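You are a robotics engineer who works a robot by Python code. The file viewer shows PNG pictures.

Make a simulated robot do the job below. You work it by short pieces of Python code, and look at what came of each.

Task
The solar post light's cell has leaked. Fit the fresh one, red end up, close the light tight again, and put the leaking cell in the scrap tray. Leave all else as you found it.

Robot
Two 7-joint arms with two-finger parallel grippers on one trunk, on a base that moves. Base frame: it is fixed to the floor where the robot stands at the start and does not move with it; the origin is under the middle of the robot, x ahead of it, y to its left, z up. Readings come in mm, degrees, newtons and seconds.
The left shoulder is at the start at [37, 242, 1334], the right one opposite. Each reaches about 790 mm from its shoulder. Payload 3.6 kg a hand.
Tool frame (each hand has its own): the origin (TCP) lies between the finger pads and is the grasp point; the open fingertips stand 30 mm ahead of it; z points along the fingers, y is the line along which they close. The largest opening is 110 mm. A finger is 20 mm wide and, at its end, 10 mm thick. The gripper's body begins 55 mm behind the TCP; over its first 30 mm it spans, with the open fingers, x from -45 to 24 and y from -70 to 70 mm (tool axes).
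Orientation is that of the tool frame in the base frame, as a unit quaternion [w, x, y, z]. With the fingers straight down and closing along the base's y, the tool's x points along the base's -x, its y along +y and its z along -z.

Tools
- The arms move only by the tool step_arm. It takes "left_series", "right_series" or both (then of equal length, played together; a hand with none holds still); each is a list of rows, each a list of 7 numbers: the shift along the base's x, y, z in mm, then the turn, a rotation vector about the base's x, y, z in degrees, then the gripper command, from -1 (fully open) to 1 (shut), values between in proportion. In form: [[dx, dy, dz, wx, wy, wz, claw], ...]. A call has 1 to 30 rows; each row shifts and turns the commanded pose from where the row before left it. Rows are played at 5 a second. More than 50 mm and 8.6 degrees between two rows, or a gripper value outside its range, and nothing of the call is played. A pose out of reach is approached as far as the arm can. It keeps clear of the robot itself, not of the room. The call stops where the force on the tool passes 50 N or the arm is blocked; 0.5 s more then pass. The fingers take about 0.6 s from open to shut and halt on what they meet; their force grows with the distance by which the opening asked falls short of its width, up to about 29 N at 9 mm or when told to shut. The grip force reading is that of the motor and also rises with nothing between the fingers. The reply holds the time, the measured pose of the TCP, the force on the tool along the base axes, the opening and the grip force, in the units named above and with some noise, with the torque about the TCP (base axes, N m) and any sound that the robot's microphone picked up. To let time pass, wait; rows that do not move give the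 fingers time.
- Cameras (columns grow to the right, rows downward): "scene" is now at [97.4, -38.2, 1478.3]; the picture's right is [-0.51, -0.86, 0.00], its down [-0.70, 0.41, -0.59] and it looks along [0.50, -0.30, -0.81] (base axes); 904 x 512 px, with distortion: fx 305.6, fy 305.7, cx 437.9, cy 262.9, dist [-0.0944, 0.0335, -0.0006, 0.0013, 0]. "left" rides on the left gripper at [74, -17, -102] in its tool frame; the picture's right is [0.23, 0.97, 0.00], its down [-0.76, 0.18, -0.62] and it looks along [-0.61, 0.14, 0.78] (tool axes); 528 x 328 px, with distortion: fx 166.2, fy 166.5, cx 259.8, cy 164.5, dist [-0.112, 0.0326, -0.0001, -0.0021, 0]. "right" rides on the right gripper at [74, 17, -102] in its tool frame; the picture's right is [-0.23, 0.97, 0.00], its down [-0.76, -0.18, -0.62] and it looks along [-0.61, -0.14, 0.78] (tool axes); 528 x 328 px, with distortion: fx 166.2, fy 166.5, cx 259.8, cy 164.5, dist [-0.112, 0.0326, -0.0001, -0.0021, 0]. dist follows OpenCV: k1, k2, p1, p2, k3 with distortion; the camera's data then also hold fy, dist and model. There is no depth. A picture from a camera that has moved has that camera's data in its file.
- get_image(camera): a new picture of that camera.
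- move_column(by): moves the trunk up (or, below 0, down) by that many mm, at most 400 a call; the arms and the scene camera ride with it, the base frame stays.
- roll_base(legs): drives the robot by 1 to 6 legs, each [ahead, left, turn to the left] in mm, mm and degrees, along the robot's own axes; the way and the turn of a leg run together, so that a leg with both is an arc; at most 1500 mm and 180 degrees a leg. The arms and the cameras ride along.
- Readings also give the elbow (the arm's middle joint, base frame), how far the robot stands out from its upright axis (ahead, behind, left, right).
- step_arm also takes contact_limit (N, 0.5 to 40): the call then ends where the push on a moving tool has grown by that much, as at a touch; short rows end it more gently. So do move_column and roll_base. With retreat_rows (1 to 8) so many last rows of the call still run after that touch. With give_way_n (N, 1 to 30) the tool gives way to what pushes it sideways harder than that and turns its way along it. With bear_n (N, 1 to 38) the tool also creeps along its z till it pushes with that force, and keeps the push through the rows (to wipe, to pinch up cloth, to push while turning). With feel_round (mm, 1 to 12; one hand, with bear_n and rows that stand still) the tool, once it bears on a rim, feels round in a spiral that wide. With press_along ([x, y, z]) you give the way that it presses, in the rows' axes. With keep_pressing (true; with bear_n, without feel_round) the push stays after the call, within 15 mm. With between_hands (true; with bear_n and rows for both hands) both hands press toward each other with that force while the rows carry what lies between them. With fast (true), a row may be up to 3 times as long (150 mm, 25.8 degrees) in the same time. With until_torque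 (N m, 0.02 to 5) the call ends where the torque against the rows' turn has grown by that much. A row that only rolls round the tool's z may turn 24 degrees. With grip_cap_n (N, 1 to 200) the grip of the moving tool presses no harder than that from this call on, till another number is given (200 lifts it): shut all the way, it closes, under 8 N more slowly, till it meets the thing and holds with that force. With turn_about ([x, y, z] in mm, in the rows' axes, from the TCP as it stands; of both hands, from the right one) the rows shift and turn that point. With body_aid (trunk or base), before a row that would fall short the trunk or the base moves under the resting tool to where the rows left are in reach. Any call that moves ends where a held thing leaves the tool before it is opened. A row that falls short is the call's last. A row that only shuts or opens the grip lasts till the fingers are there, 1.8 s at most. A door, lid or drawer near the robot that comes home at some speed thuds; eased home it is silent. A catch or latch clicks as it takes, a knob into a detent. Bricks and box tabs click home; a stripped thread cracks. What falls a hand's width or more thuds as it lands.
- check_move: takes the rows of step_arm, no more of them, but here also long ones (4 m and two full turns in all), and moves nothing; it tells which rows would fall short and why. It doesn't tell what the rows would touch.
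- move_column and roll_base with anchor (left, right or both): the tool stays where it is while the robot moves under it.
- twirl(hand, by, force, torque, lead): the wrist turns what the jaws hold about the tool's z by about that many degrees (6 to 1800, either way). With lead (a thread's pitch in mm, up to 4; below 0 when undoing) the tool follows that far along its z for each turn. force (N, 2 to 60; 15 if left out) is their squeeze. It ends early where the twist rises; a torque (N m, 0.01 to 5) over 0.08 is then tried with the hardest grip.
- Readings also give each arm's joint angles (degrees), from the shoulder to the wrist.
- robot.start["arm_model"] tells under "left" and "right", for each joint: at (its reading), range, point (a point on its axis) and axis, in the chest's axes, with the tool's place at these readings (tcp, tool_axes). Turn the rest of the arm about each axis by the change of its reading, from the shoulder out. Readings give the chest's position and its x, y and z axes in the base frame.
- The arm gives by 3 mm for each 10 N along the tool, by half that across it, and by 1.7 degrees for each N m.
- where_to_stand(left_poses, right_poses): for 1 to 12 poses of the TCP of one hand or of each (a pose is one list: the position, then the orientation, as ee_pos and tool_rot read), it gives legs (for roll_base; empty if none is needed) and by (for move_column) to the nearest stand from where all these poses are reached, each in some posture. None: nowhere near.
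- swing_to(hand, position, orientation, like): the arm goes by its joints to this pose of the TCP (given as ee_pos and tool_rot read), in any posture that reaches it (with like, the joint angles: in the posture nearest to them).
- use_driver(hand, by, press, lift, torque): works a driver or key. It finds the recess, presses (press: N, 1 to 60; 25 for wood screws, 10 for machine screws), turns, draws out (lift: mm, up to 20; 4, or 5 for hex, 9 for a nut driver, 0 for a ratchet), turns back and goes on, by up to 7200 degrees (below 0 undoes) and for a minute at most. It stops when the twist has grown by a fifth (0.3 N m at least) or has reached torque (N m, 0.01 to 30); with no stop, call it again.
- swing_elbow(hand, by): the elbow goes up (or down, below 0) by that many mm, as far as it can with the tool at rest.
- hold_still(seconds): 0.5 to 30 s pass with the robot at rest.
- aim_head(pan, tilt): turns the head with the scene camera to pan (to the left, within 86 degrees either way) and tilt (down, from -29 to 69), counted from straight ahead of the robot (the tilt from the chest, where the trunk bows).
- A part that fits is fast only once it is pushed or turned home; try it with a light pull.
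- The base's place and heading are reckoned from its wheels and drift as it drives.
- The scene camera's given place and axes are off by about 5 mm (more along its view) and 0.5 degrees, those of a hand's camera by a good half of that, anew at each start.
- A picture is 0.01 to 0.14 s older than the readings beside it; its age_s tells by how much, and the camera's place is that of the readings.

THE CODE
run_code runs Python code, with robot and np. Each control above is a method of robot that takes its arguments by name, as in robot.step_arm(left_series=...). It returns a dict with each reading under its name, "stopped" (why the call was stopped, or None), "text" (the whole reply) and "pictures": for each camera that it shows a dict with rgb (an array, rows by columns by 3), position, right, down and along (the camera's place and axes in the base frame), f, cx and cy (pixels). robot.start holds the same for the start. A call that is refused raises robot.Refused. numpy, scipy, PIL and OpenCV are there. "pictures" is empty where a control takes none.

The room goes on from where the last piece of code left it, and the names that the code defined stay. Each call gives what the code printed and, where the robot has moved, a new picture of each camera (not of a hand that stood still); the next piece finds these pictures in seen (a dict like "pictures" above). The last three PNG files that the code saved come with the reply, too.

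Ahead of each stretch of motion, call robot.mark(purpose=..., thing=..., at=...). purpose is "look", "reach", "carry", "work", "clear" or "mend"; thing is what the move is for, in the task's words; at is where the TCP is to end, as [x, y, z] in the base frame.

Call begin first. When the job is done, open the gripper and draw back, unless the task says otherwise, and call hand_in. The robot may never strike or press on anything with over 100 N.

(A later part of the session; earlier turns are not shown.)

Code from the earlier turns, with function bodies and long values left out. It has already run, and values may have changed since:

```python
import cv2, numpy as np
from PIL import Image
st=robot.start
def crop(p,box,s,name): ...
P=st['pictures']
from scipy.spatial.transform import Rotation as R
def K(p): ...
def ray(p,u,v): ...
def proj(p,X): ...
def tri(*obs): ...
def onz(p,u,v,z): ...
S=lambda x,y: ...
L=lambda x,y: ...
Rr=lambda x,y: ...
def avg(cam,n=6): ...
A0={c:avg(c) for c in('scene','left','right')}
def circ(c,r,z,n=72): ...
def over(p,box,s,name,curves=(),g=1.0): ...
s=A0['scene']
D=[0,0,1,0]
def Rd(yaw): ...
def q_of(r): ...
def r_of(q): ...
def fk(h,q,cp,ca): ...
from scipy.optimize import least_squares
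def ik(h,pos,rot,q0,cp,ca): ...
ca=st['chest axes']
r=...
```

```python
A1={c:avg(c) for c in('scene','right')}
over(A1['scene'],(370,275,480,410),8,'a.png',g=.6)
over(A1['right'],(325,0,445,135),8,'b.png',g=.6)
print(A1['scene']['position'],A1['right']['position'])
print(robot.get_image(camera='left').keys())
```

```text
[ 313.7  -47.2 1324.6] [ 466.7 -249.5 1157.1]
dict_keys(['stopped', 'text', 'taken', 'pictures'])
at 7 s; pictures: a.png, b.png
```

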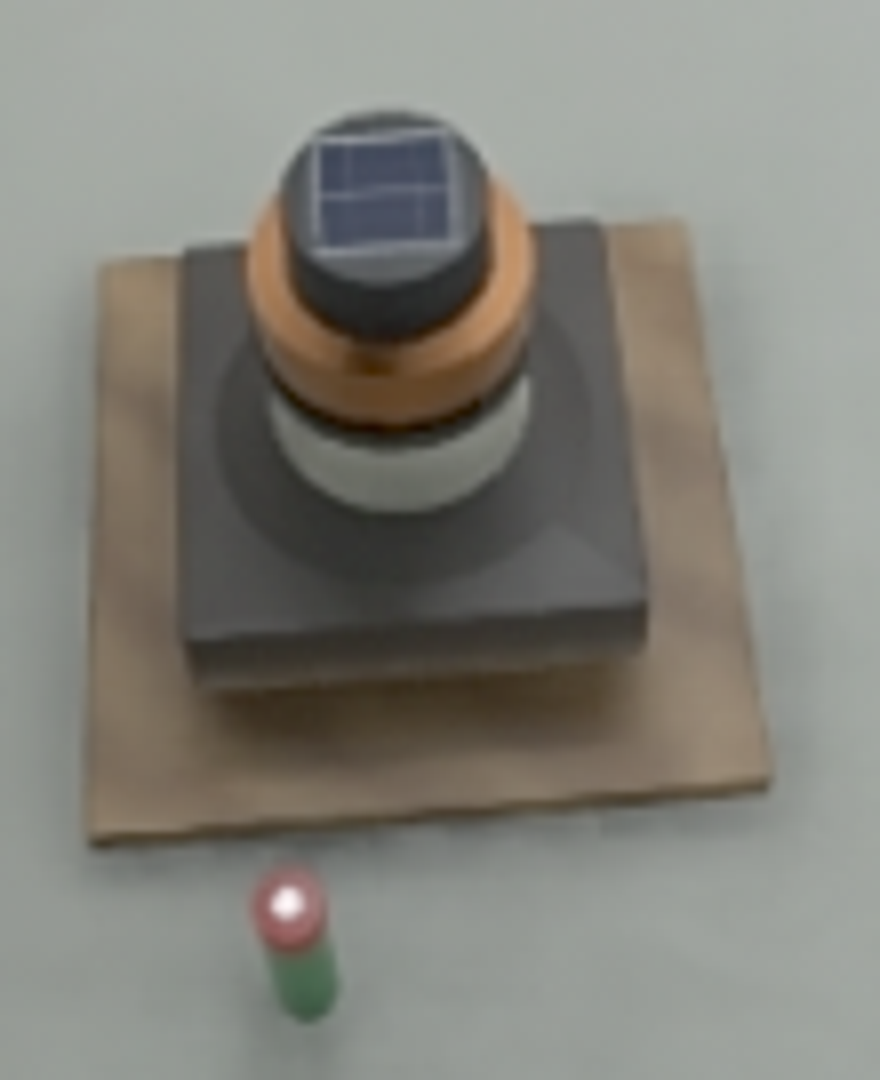

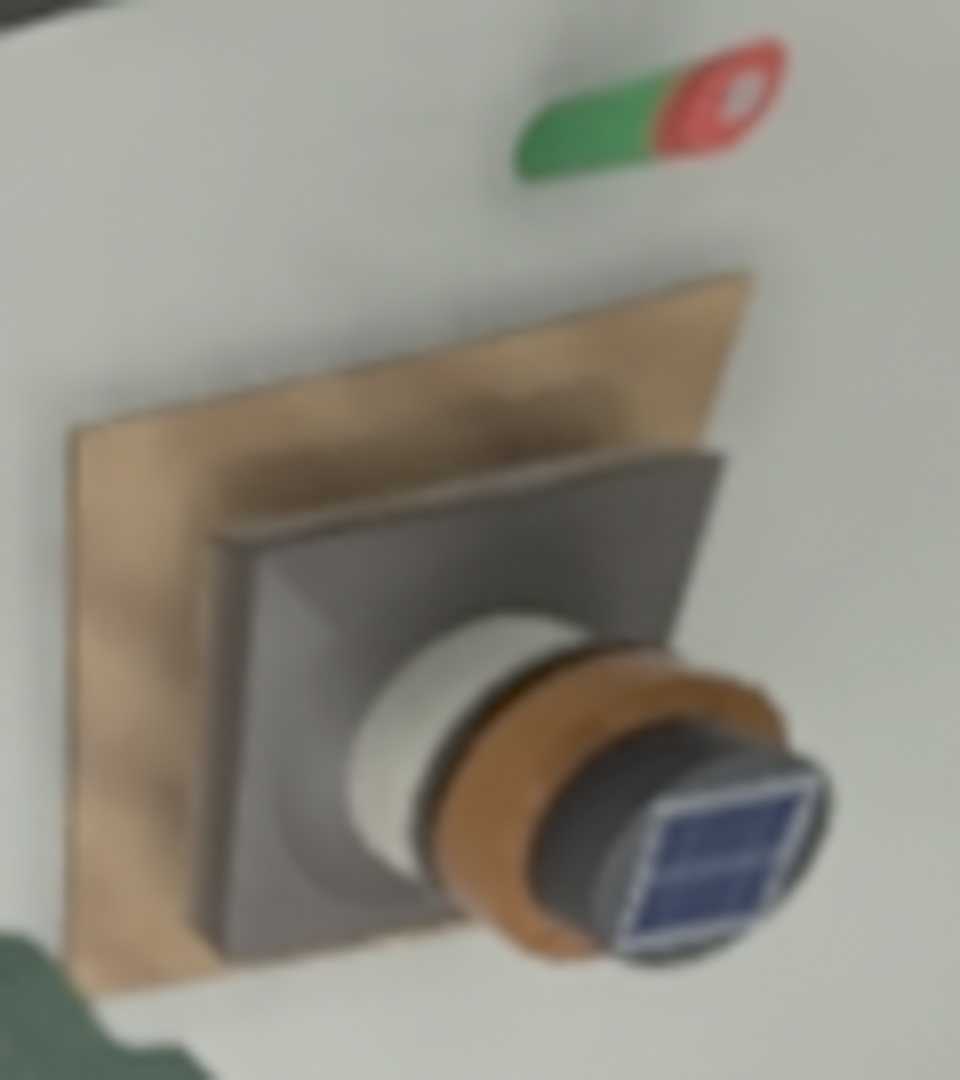

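```python
def px(p,box,s): return lambda x,y:(p,box[0]+(x+.5)/s-.5,box[1]+(y+.5)/s-.5)
S1=px(A1['scene'],(370,275),8);R1=px(A1['right'],(325,0),8);L0=px(A0['left'],(0,50),8)
for n,a,b,c in[('NL',(318,253),(818,778),(335,540)),('NR',(457,245),(657,802),(52,487)),('FR',(449,130),(620,947),(220,668)),('FL',(316,137),(768,921),(447,700))]:
    print(n,tri(S1(*a),R1(*b)),tri(S1(*a),R1(*b),L0(*c)))
print('cell',tri(S1(287,902),R1(742,95)),tri(S1(287,902),R1(742,95),L(484,153)))
print('board',tri(S1(88,835),R1(750,272)),tri(S1(771,783),R1(78,435)))
c=(587.5,-40)
cs=[circ(c,20,930),circ(c,20,908),circ(c,28.5,908),circ(c,28.5,891),circ(c,29,887)]
over(A1['scene'],(390,280,450,350),14,'a.png',cs,g=.6)
over(A1['right'],(360,65,440,130),14,'b.png',cs,g=.6)
cur={h:[np.array(r[h+'_ee_pos']),r_of(r[h+'_tool_rot'])] for h in('left','right')}
grip={'left':-1.,'right':-1.}
def g_of(w): return 1-2*w/110.
def upd(r):
    global last;last=r
    for h in('left','right'):
        if h+'_ee_pos' in r: cur[h]=[np.array(r[h+'_ee_pos']),r_of(r[h+'_tool_rot'])]
    return r
def yaw_of(rot):
    x=rot.apply([-1,0,0]);return np.degrees(np.arctan2(x[1],x[0]))
def rep(r,h):
    upd(r)
    print('t',r.get('time_s'),'stopped',r['stopped'],'|',h,r[h+'_ee_pos'],'yaw %.1f'%yaw_of(cur[h][1]),'z',cur[h][1].apply([0,0,1]).round(3),'F',r[h+'_ft_force'],'T',r[h+'_wrist_torque'],'w',r[h+'_width'],'g',r[h+'_grasp_force'],'q',r[h+'_joint angles'])
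    for l in r['text'].split('\n'):
        if not l.startswith(('left_','right_','time_s','trunk travel','robot x','stands out','chest','head pan')): print('  >',l)
from scipy.interpolate import PchipInterpolator
def path(h,pts,rot=None,g=None,v=35,w=7.5,n=None,gspan=(0,1),rspan=(0,1)):
    p0,r0=cur[h];Pn=np.array([p0]+[np.array(p,float) for p in pts])
    d=np.r_[0,np.cumsum(np.linalg.norm(np.diff(Pn,axis=0),axis=1)+1e-6)]
    f=PchipInterpolator(d/d[-1],Pn)
    rv=np.degrees(((rot if rot is not None else r0)*r0.inv()).as_rotvec())
    if n is None: n=int(max(3,np.ceil(1.5*d[-1]/v),np.ceil(1.5*np.linalg.norm(rv)/w/(rspan[1]-rspan[0]))))
    t=np.linspace(0,1,n+1);sm=lambda t:(lambda t:3*t**2-2*t**3)(np.clip(t,0,1))
    X=f(sm(t));a=sm((t-rspan[0])/(rspan[1]-rspan[0]))
    g0=grip[h];g1=g0 if g is None else g
    G=g0+(g1-g0)*np.clip((t-gspan[0])/(gspan[1]-gspan[0]),0,1)
    return [[float(x) for x in np.r_[X[i+1]-X[i],rv*(a[i+1]-a[i]),G[i+1]]] for i in range(n)]
def play(h,rows,**kw):
    r=robot.step_arm(**{h+'_series':rows},**kw);grip[h]=rows[-1][6];rep(r,h);return r
rows=path('left',[[587.5,-40,985]],Rd(-45),g_of(85))
print(len(rows),robot.check_move(left_series=rows+[[0,0,-65,0,0,0,0]])['text'])
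```

```text
NL (array([579.8, -26.4, 928.4]), [2.1, 2.1]) (array([578.1, -27.1, 928.9]), [3.3, 1.1, 2.3])
NR (array([579.7, -53.5, 926.8]), [2.7, 2.7]) (array([577.5, -54.7, 929. ]), [3.7, 2.2, 1.8])
FR (array([607.4, -53.4, 927.7]), [2.3, 2.3]) (array([605.3, -54.6, 929.9]), [3.0, 2.0, 1.2])
FL (array([606.4, -26.8, 929.9]), [2.2, 2.2]) (array([605.3, -27. , 929.7]), [3.2, 1.3, 1.9])
cell (array([484.4, -12.2, 844. ]), [2.7, 2.7]) (array([482.8, -12.2, 844. ]), [4.2, 1.6, 3.1])
board (array([517.5,  33.9, 801.7]), [2.8, 2.8]) (array([ 518.9, -115.5,  799.2]), [1.9, 1.9])
11 every row is in reach
at 7 s; pictures: scene, a.png, b.png
```

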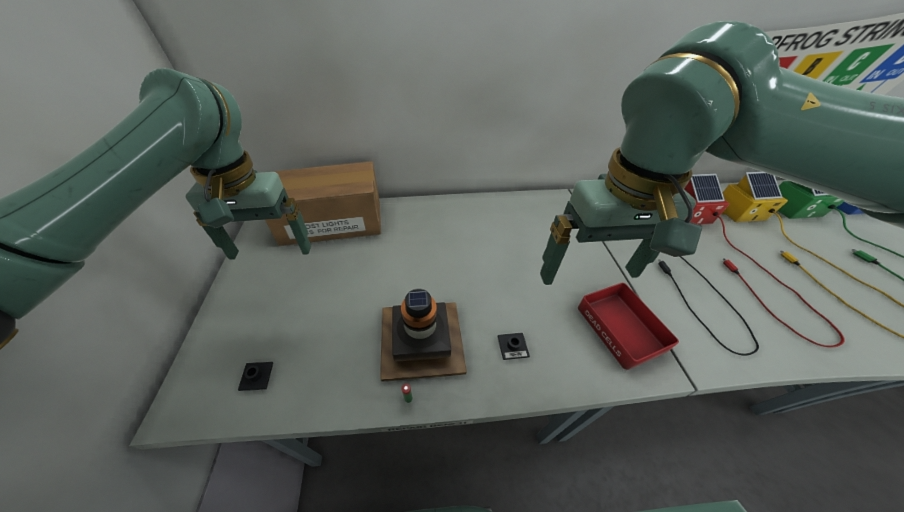

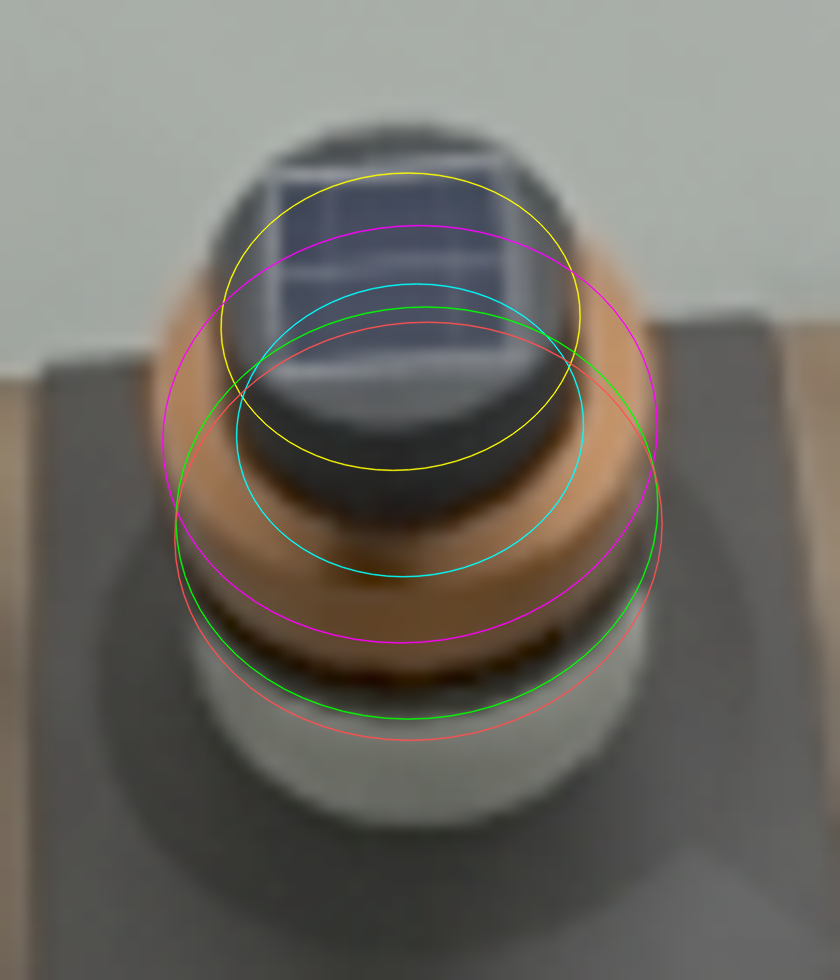

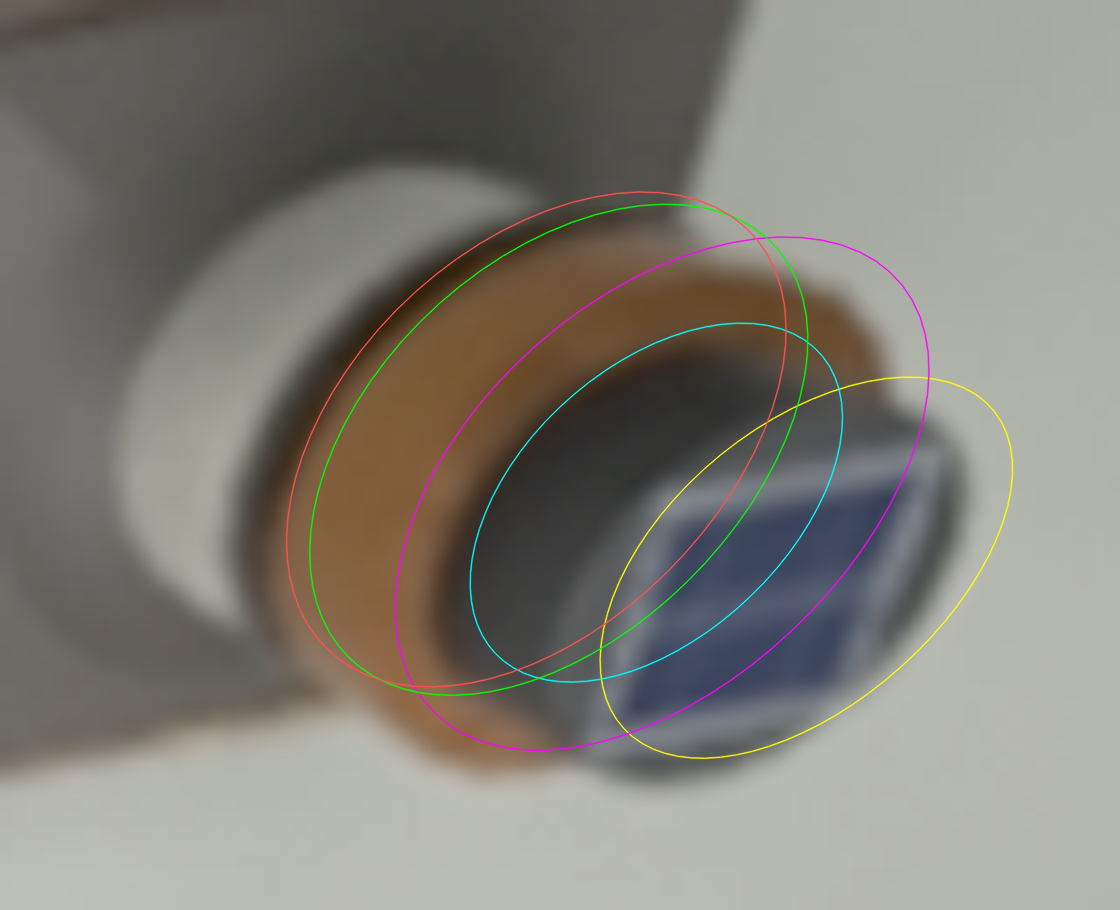

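```python
robot.mark(purpose='reach',thing="solar post light's cap",at=[590,-41,925])
r=play('left',path('left',[[590,-41,980]],Rd(-45),g_of(85)))
A2={c:avg(c) for c in('scene','left')}
over(A2['left'],(190,30,350,170),7,'a.png',g=.6)
over(A2['scene'],(360,220,480,370),7,'b.png',g=.6)
```

```text
t 9.9 stopped None | left [590.7, -42.2, 978.7] yaw -44.8 z [-0.003  0.003 -1.   ] F [0.6, -0.8, 0.6] T [0.0, 0.02, -0.01] w 84.6 g 0.0 q [82.2, 10.0, -71.2, 97.8, 127.1, -137.3, 89.8]
  > left joints allow a turn about the tool's z of: [280.0, -140.0]
at 10 s; pictures: scene, left, a.png, b.png
```

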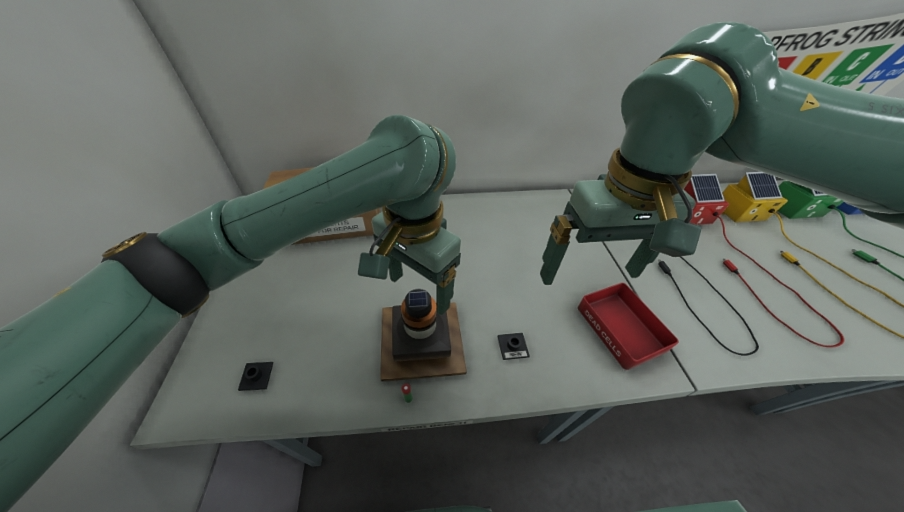

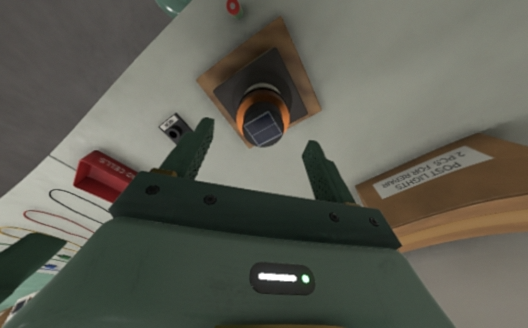

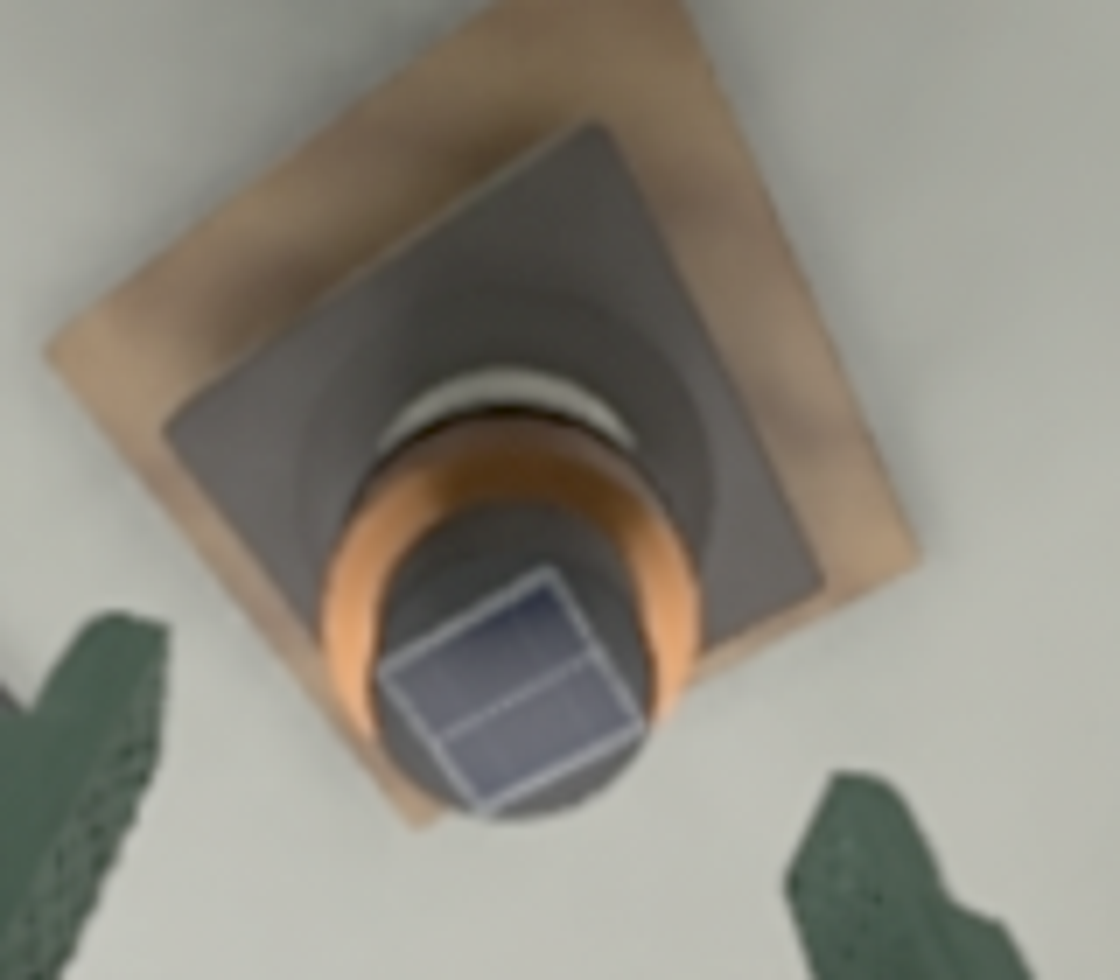

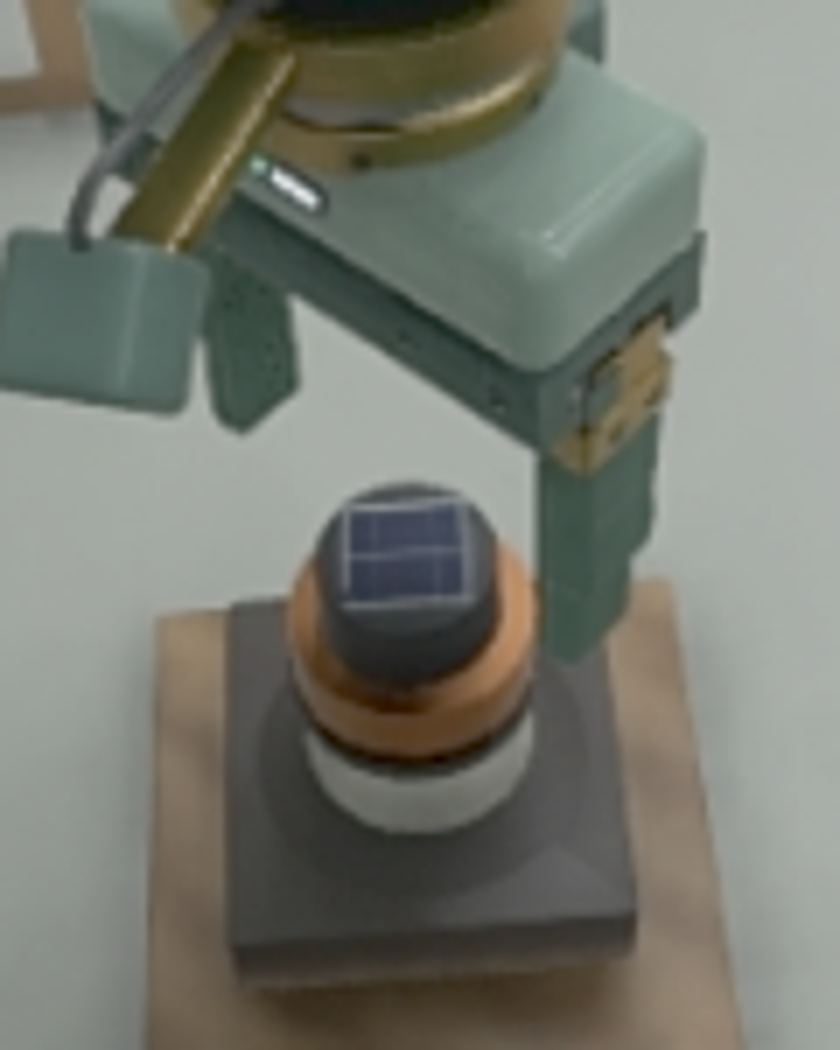

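```python
L2=px(A2['left'],(190,30),7)
OBS=[]
def add(cam,ep,f,**k):
    for n,xy in k.items(): OBS.append((cam,ep,n,)+f(*xy))
add('scene',0,S,cell=(381,611),bNL=(275,645),bNR=(604,487),bFL=(166,386),bFR=(470,252),pNL=(286,522),pNR=(512,428),pFL=(209,349),pFR=(421,257),hole=(751,303),top=(298,258))
add('left',0,L,cell=(484,153),bNL=(868,368),bNR=(198,191),bFL=(937,826),pNL=(697,475),pNR=(229,371),pFL=(778,806))
add('left',0,L0,sNL=(335,540),sNR=(52,487),sFR=(220,668),sFL=(447,700))
add('right',0,Rr,cell=(1108,166),bNL=(1146,183),bFR=(842,470),pNL=(1133,285),hole=(654,371))
add('scene',1,S1,sNL=(318,253),sNR=(457,245),sFR=(449,130),sFL=(316,137),cell=(287,902),bNL=(88,835),bNR=(771,783),bFL=(100,260),bFR=(688,218),pNL=(184,641),pNR=(648,603),pFL=(185,248),pFR=(601,220))
add('right',1,R1,sNL=(818,778),sNR=(657,802),sFR=(620,947),sFL=(768,921),cell=(742,95),bNL=(750,272),bNR=(78,435),pNL=(725,455),pNR=(255,550),pFR=(228,962))
add('left',1,L2,sNL=(548,568),sNR=(381,672),sFR=(481,813),sFL=(642,724),pNL=(597,125),pNR=(163,433),pFL=(826,582),bNR=(45,352),bFR=(418,830),bFL=(922,560))
CI={'scene':0,'left':1,'right':2}
def corr(p,e):
    M=np.array([p['right'],p['down'],p['along']]).T
    M2=M@R.from_rotvec(np.radians(e[3:])).as_matrix()
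    q=dict(p);q['position']=p['position']+M@e[:3];q['right'],q['down'],q['along']=M2.T;return q
SG={'NL':(-1,1),'NR':(-1,-1),'FL':(1,1),'FR':(1,-1)}
FREE={'cell':[482,-12,845],'hole':[567,-211,810]}
def pt(n,x):
    cx,cy,a,hb,zb,hp,zp,hs,zs,as_=x[21:31]
    if n in FREE: i=31+3*list(FREE).index(n);return x[i:i+3]
    if n=='top': return np.array([cx,cy,zs])
    h,z,an={'b':(hb,zb,a),'p':(hp,zp,a),'s':(hs,zs,as_)}[n[0]]
    return np.array([cx,cy,z])+R.from_euler('z',an,degrees=True).apply([h*SG[n[1:]][0],h*SG[n[1:]][1],0])
FIX=[]
def res(x):
    o=[]
    for cam,ep,n,p,u,v in OBS:
        X=pt(n,x)
        if ep==0: X=R.from_euler('z',x[20],degrees=True).apply(X)+[x[18],x[19],0]
        o+=list((proj(corr(p,x[6*CI[cam]:6*CI[cam]+6]),X)[0]-[u,v])/.45)
    for cam,X,p,u,v,sg in FIX: o+=list((proj(corr(p,x[6*CI[cam]:6*CI[cam]+6]),X)[0]-[u,v])/sg)
    o+=list(x[:6]/[3,3,5,.35,.35,.35])+list(x[6:18]/([1.8,1.8,2.5,.2,.2,.2]*2))+list(x[18:21]/[3,3,.3])
    return np.array(o)
def ba():
    global E,XB
    x0=np.r_[np.zeros(21),590,-41,0,75,800,50,842,14,929,0,np.ravel(list(FREE.values()))]
    so=least_squares(res,x0,loss='soft_l1');XB=so.x;E={c:XB[6*i:6*i+6] for c,i in CI.items()}
    sd=np.sqrt(np.diag(np.linalg.inv(so.jac.T@so.jac)))
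    np.set_printoptions(suppress=True,linewidth=160)
    print({c:e.round(2) for c,e in E.items()},XB[18:21].round(2));print(XB[21:].round(1),'\n',sd[21:].round(1),'rms',np.sqrt(np.mean(so.fun**2)))
    return so
so=ba()
C=lambda p,cam:corr(p,E[cam])
c=XB[21:23];zs=XB[29]
cs=[circ(c,20,zs-.5),circ(c,20,zs-21),circ(c,28.5,zs-21),circ(c,28.5,zs-39),circ(c,29,zs-45)]
over(C(A1['scene'],'scene'),(390,280,450,350),14,'a.png',cs,g=.6)
over(C(A1['right'],'right'),(360,65,440,130),14,'b.png',cs,g=.6)
def fingers(h,w,pose=None):
    p,rt=pose or cur[h]
    return [p+rt.apply([[-10,s*w/2,-30],[-10,s*w/2,30],[10,s*w/2,30],[10,s*w/2,-30]]) for s in(1,-1)]
over(C(A2['left'],'left'),(170,70,360,210),6,'c.png',cs[:4]+fingers('left',84.6),g=.6)
```

```text
{'scene': array([ 1.34,  4.83, -2.67,  0.32, -0.01, -0.02]), 'left': array([-4.24, -0.46, -0.37,  0.01, -0.02, -0.07]), 'right': array([ 3.67,  0.79, -1.83,  0.14, -0.02,  0.07])} [-2.36  1.08  0.03]
[ 589.1  -40.6    0.4   74.2  807.9   48.8  847.5   13.6  933.5   -0.1  481.9  -12.7  849.9  556.8 -208.6  827.2] 
 [1.8 1.5 0.2 0.5 3.  0.4 2.8 0.1 2.4 0.6 1.3 1.3 2.8 6.  2.6 8.4] rms 0.8837084625181891
at 10 s; pictures: a.png, b.png, c.png
```

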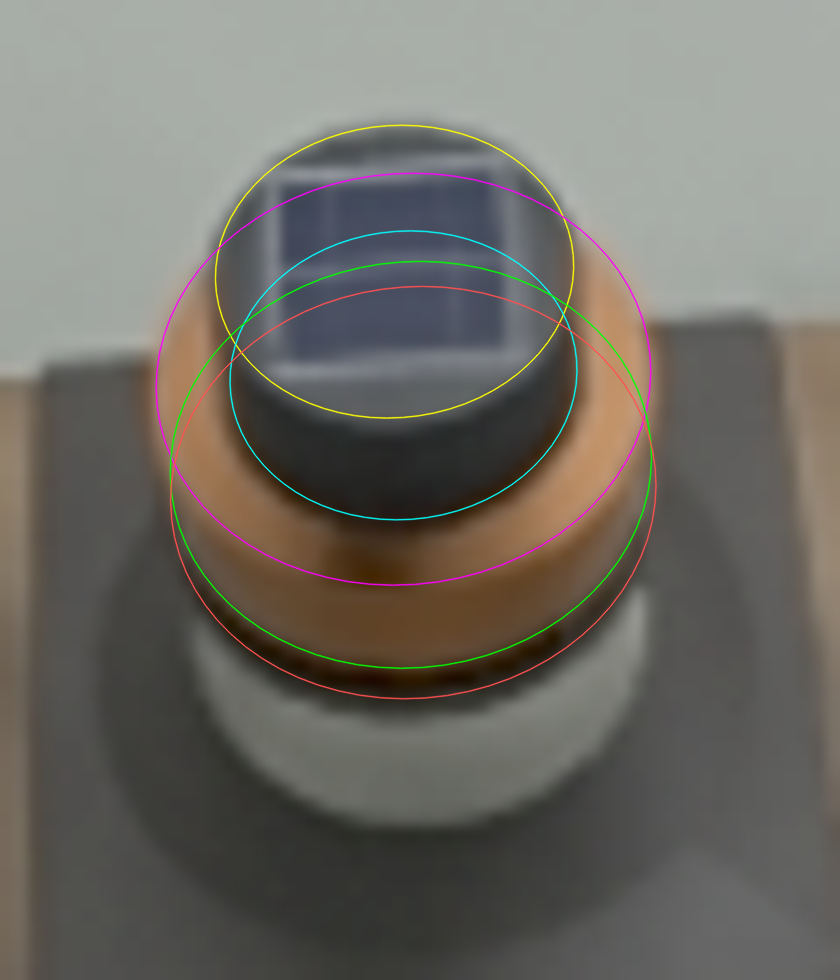

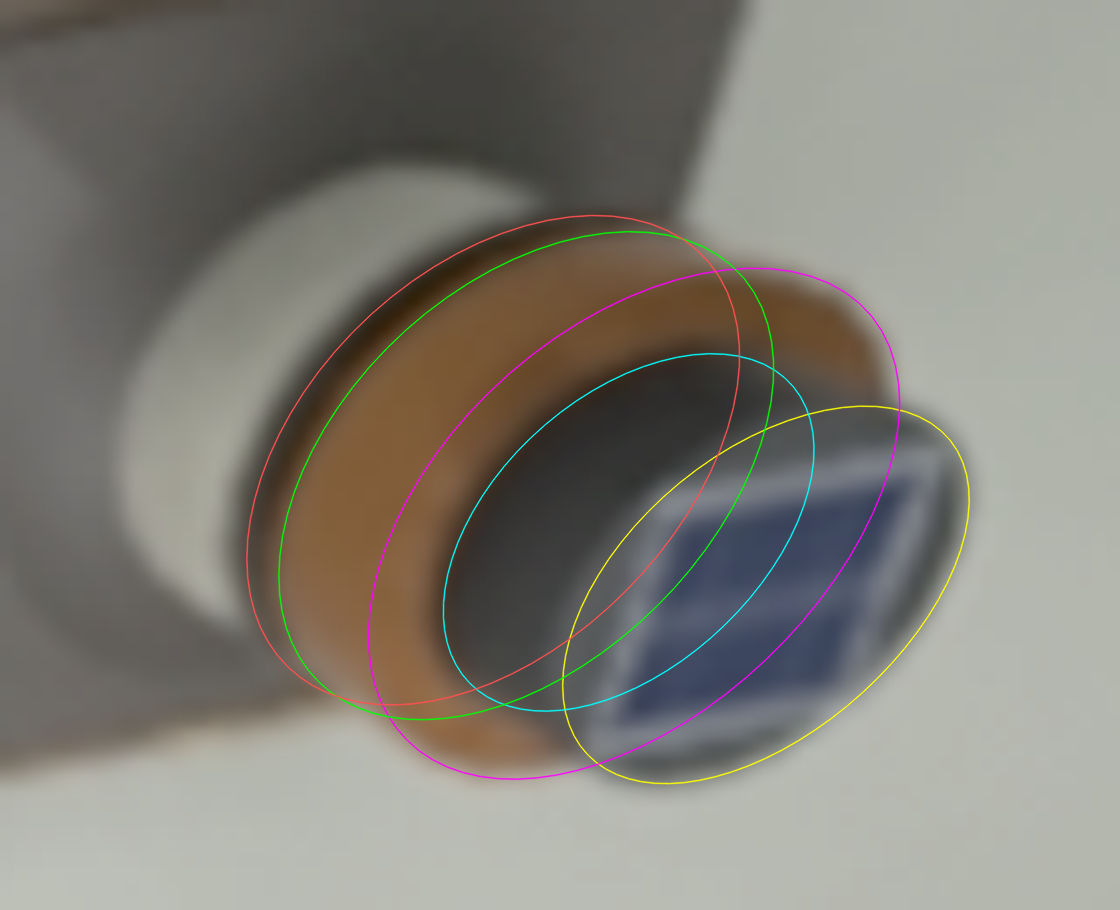

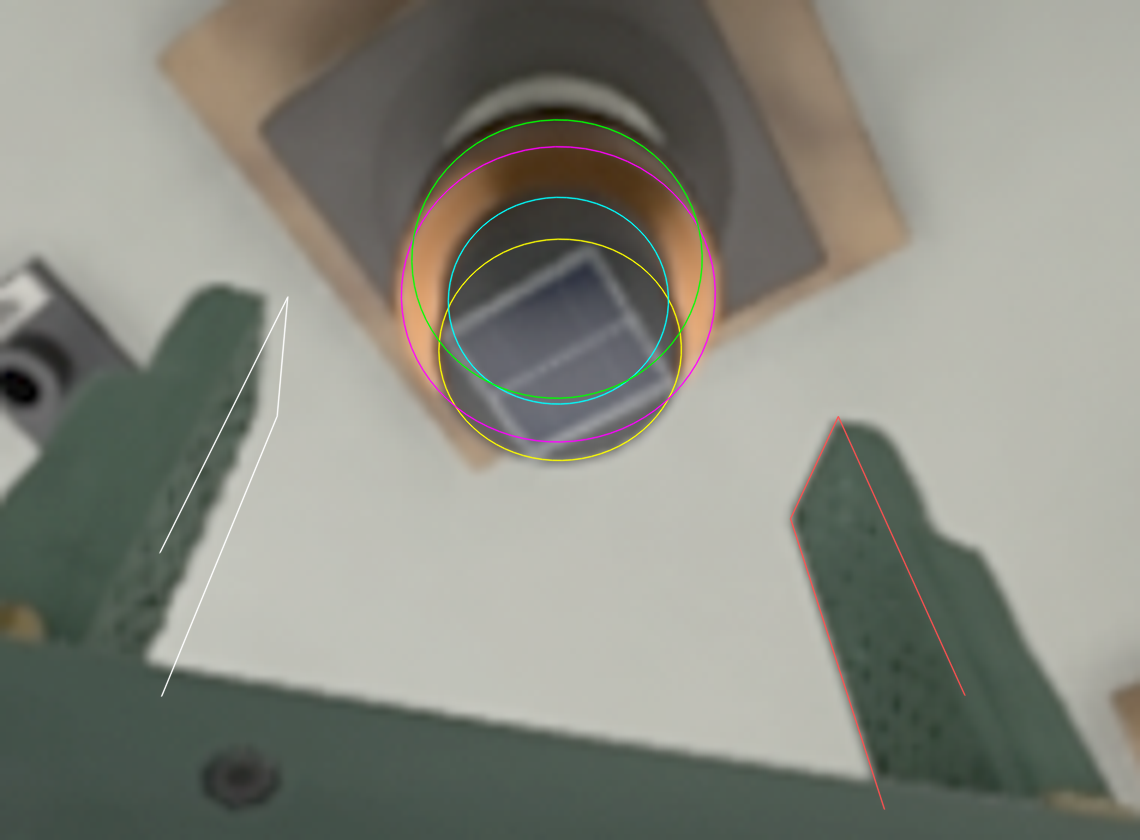

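```python
def multi(items,name):
    ims=[]
    for p,box,s,g,*cv in items:
        over(p,box,s,'_t.jpg',cv[0] if cv else (),g=g);ims.append(Image.open('_t.jpg').copy())
    W=sum(i.width for i in ims);H=max(i.height for i in ims);o=Image.new('RGB',(W,H));x=0
    for i in ims:o.paste(i,(x,0));x+=i.width
    o.save(name)
multi([(A0['left'],(165,105,215,175),10,.6),(A0['left'],(300,130,350,200),10,.6)],'a.png')
multi([(A1['right'],(165,135,215,205),10,.6),(A1['right'],(305,105,355,175),10,.6)],'b.png')
def blob(p,u,v,rad=9):
    g=cv2.GaussianBlur(p['rgb'][...,1].astype(np.float32),(0,0),.8)[v-rad:v+rad+1,u-rad:u+rad+1]
    gr=cv2.GaussianBlur((p['rgb'][...,1].astype(np.float32)-p['rgb'][...,0]),(0,0),.8)[v-rad:v+rad+1,u-rad:u+rad+1]
    yy,xx=np.mgrid[-rad:rad+1,-rad:rad+1];rr=np.hypot(xx,yy)
    bg=np.median(gr[(rr>7)&(rr<9)]);fg=np.median(gr[rr<3]);m=((gr<(bg+fg)/2)&(rr<8.5)&(g<90)).astype(np.uint8)
    n,lab=cv2.connectedComponents(m);m=lab==lab[rad,rad]
    return (round(u+xx[m].mean(),2),round(v+yy[m].mean(),2),int(m.sum()))
SL=[blob(A0['left'],*uv) for uv in[(152,190),(210,200),(333,217),(374,222)]]
SR=[blob(A1['right'],*uv) for uv in[(147,220),(186,216),(304,200),(358,191)]]
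print(SL,SR)
over(A2['scene'],(380,250,460,320),12,'c.png',fingers('left',84.6),g=.6)
```

```text
[(np.float64(151.96), np.float64(189.9), 94), (np.float64(209.52), np.float64(199.55), 87), (np.float64(333.95), np.float64(216.97), 61), (np.float64(373.16), np.float64(221.58), 50)] [(np.float64(146.9), np.float64(221.0), 52), (np.float64(185.77), np.float64(216.54), 56), (np.float64(303.72), np.float64(200.05), 79), (np.float64(357.94), np.float64(190.59), 78)]
at 10 s; pictures: a.png, b.png, c.png
```

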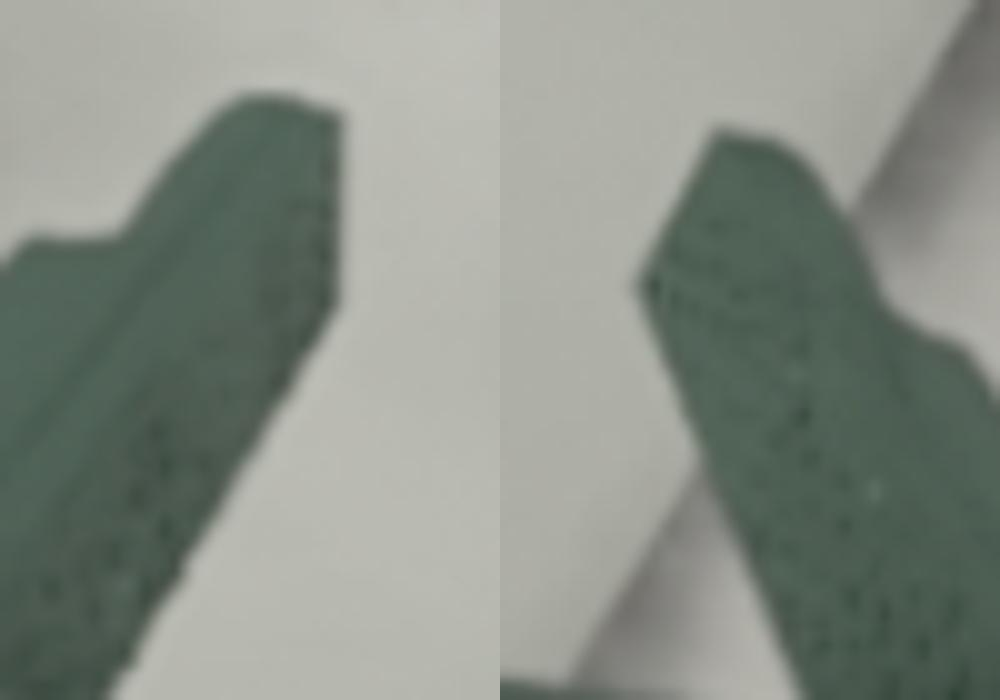

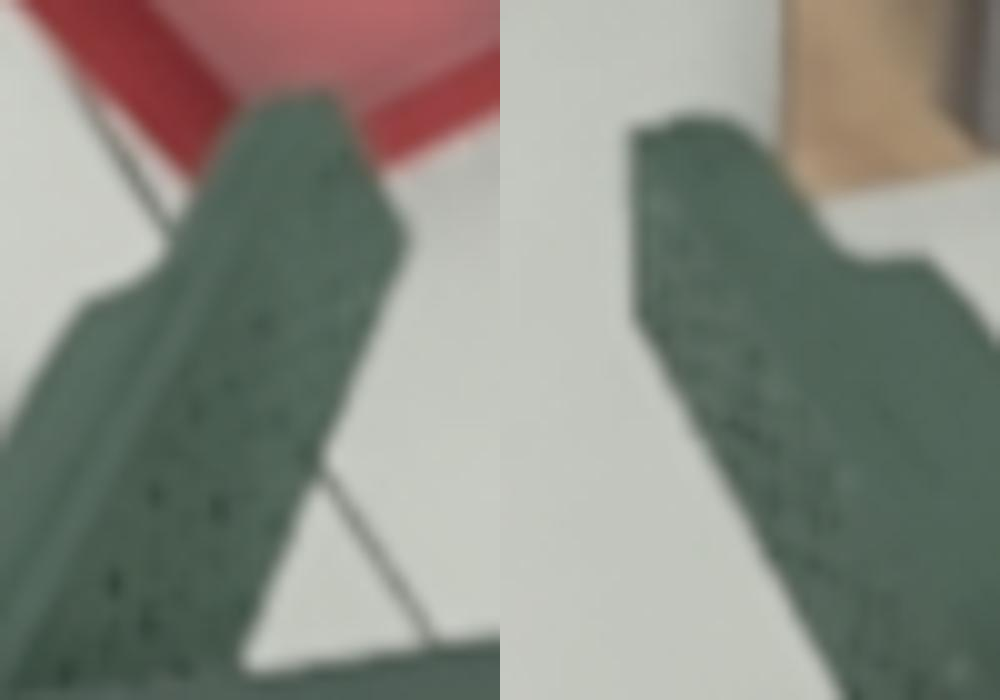

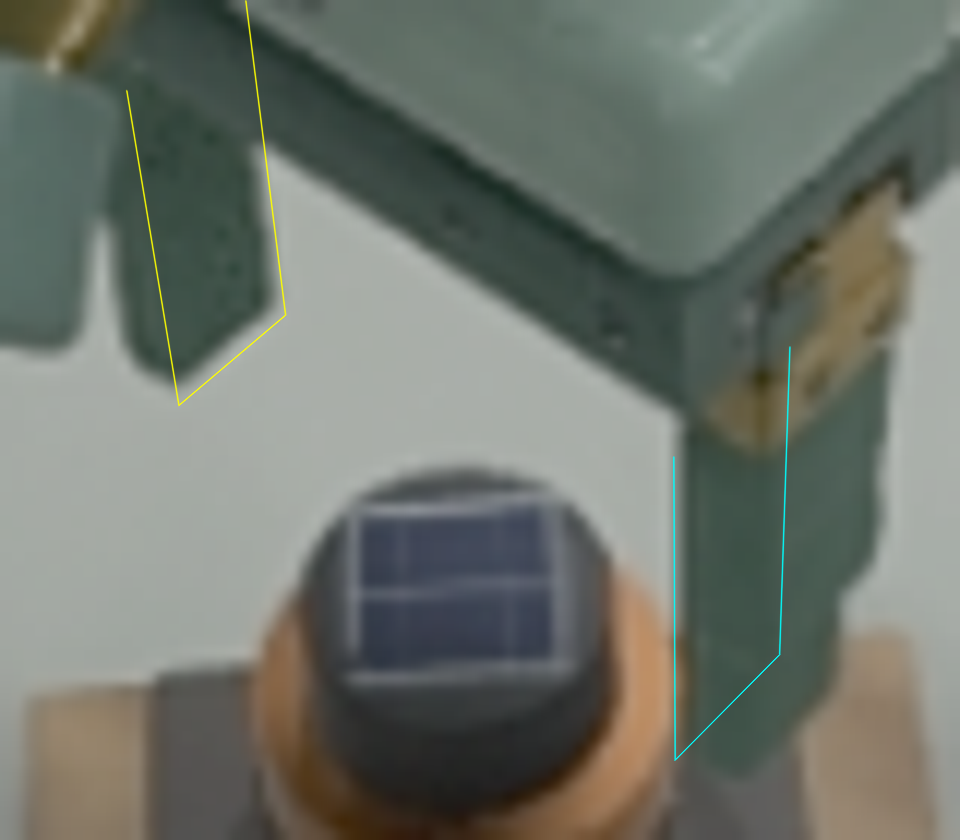

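```python
def toolcam(h):
    sg=-1 if h=='left' else 1
    p=dict(P[h]);rt=r_of(st[h+'_tool_rot']).inv()
    for k in('right','down','along'):p[k]=rt.apply(p[k])
    p['position']=np.array([74.,17*sg,-102]);return p
TC={h:toolcam(h) for h in('left','right')}
for h in TC: print(h,r_of(st[h+'_tool_rot']).inv().apply(P[h]['position']-st[h+'_ee_pos']),TC[h]['along'])
print(cur['left'][1].inv().apply(A2['left']['position']-cur['left'][0]),cur['right'][1].inv().apply(A1['right']['position']-cur['right'][0]))
print([robot.get_image(camera='left')['pictures']['left']['position'] for _ in range(4)])
```

```text
left [  74.30685159  -14.6        -103.35159315] [-0.60706539  0.1412      0.78208743]
right [  71.35591409   18.74295591 -103.44295591] [-0.60445038 -0.14201075  0.78401075]
[  74.279399    -15.58321738 -104.27494532] [  74.53225334   15.29866451 -103.64933225]
[array([ 527.3,   -1.3, 1083.3]), array([ 527.3,   -1.3, 1083.3]), array([ 527.3,   -1.3, 1083.3]), array([ 527.3,   -1.3, 1083.3])]
at 10 s; pictures: none, as the robot has not moved
```

```python
for h,sg in(('left',-1),('right',1)):
    al=np.array([-.606,-.1412*sg,.783]);al/=np.linalg.norm(al);ri=np.cross([0,0,-1],al);ri/=np.linalg.norm(ri)
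    TC[h]['along']=al;TC[h]['right']=ri;TC[h]['down']=np.cross(al,ri)
print(TC['left']['right'],TC['left']['down'])
HF=[]  # cam, kind, params, u,v
def uv(box,s,x,y): return (box[0]+(x+.5)/s-.5,box[1]+(y+.5)/s-.5)
HF+=[('left','f',(1,-1,109.9),*uv((165,105),10,345,109)),('left','f',(-1,-1,109.9),*uv((165,105),10,339,306)),('left','f',(1,1,109.9),*uv((300,130),10,216,124)),('left','f',(-1,1,109.9),*uv((300,130),10,135,286))]
HF+=[('left','f',(1,-1,84.6),*uv((190,30),7,171,624)),('left','f',(1,1,84.6),*uv((190,30),7,836,769)),('left','f',(-1,1,84.6),*uv((190,30),7,783,884))]
HF+=[('right','f',(1,-1,110.1),*uv((165,135),10,332,88)),('right','f',(-1,-1,110.1),*uv((165,135),10,412,238)),('right','f',(1,1,110.1),*uv((305,105),10,128,127)),('right','f',(-1,1,110.1),*uv((305,105),10,133,316))]
for h,SS in(('left',SL),('right',SR)):
    for (sg,i),b in zip([(-1,1),(-1,0),(1,0),(1,1)],SS):HF.append((h,'s',(sg,i),b[0],b[1]))
def pose_from_cam(p,h):
    M=np.array([p['right'],p['down'],p['along']]).T;T=np.array([TC[h][k] for k in('right','down','along')]).T
    rt=R.from_matrix(M@T.T);return [p['position']-rt.apply(TC[h]['position']),rt]
pl=pose_from_cam(A2['left'],'left');print(pl[0],yaw_of(pl[1]),pl[1].apply([0,0,1]))
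SF=[(pl,(1,1,84.6),A2['scene'],*uv((380,250),12,172,386)),(pl,(-1,1,84.6),A2['scene'],*uv((380,250),12,273,304))]
res0=res
def res2(x):
    o=list(res0(x[:-7]));hw,dw,zt,sx,sz,y0,y1=x[-7:]
    for h,k,a,u,v in HF:
        X=[a[0]*hw,a[1]*(a[2]+dw)/2,zt] if k=='f' else [sx,a[0]*(y0,y1)[a[1]],sz]
        o+=list((proj(corr(TC[h],x[6*CI[h]:6*CI[h]+6]),X)[0]-[u,v])/.4)
    for ps,a,p,u,v in SF:
        X=ps[0]+ps[1].apply([a[0]*hw,a[1]*(a[2]+dw)/2,zt]);o+=list((proj(corr(p,x[:6]),X)[0]-[u,v])/.6)
    o+=[(hw-10)/.5,dw/1.5,(zt-30)/.5,(sx-24)/1,(sz+62)/10]
    return np.array(o)
def ba():
    global E,XB
    x0=np.r_[np.zeros(21),590,-41,0,75,800,50,842,14,929,0,np.ravel(list(FREE.values())),10,0,30,24,-62,25,50]
    so=least_squares(res2,x0,loss='soft_l1');XB=so.x;E={c:XB[6*i:6*i+6] for c,i in CI.items()}
    sd=np.sqrt(np.diag(np.linalg.inv(so.jac.T@so.jac)))
    print({c:e.round(2) for c,e in E.items()},XB[18:21].round(2));print(XB[21:].round(1),'\n',sd[21:].round(1),'rms',np.sqrt(np.mean(so.fun**2)))
    return so
so=ba()
print(so.fun[-47:].round(1))
c=XB[21:23];zs=XB[29]
cs=[circ(c,20.5,zs-.5),circ(c,20.5,zs-22),circ(c,29,zs-22),circ(c,29,zs-40),circ(c,29,zs-48)]
over(C(A2['left'],'left'),(170,70,360,210),6,'c.png',cs[:4]+fingers('left',84.6,pl),g=.6)
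sh=lambda X:R.from_euler('z',XB[20],degrees=True).apply(X)+[XB[18],XB[19],0]
over(C(A0['left'],'left'),(0,70,120,150),10,'b.png',[sh(k) for k in cs],g=.6)
```

```text
[0.22692478 0.97391229 0.        ] [-0.76247328  0.17765879 -0.62215099]
[591.59750191 -40.97947663 981.02404788] -44.699608060076876 [-0.00254191  0.00281701 -0.9999928 ]
{'scene': array([-0.09,  1.66, -3.3 ,  0.19, -0.01, -0.15]), 'left': array([-1.31,  0.85,  1.17,  0.  ,  0.02, -0.24]), 'right': array([ 2.78, -0.19, -1.89, -0.26, -0.05,  0.33])} [-2.41  0.68  0.04]
[ 592.7  -39.5    0.5   74.8  805.1   49.2  845.    13.8  931.7    0.1  484.4  -11.5  847.4  564.3 -209.7  819.7    9.4    1.    30.    23.   -63.4   24.9
   45.3] 
 [0.6 0.4 0.2 0.3 1.6 0.2 1.5 0.1 1.3 0.6 0.6 0.5 1.5 5.4 1.4 7.5 0.2 0.9 0.5 0.6 0.9 0.3 0.6] rms 0.9353278616290944
[ 0.2  0.5  0.7 -0.1  0.5  0.8 -0.1  0.   0.4 -0.1 -0.1 -0.2 -0.4 -0.4 -0.4 -0.6  0.4  0.8  0.1 -0.4  0.5 -0.4  0.2 -0.6  0.1 -0.1 -0.6  0.5  0.3  0.7  0.3
  1.2 -0.6  0.6 -0.1 -0.9 -0.1 -0.8 -0.  -0.6 -0.1 -0.9 -1.2  0.7  0.  -1.  -0.1]
at 10 s; pictures: c.png, b.png
```

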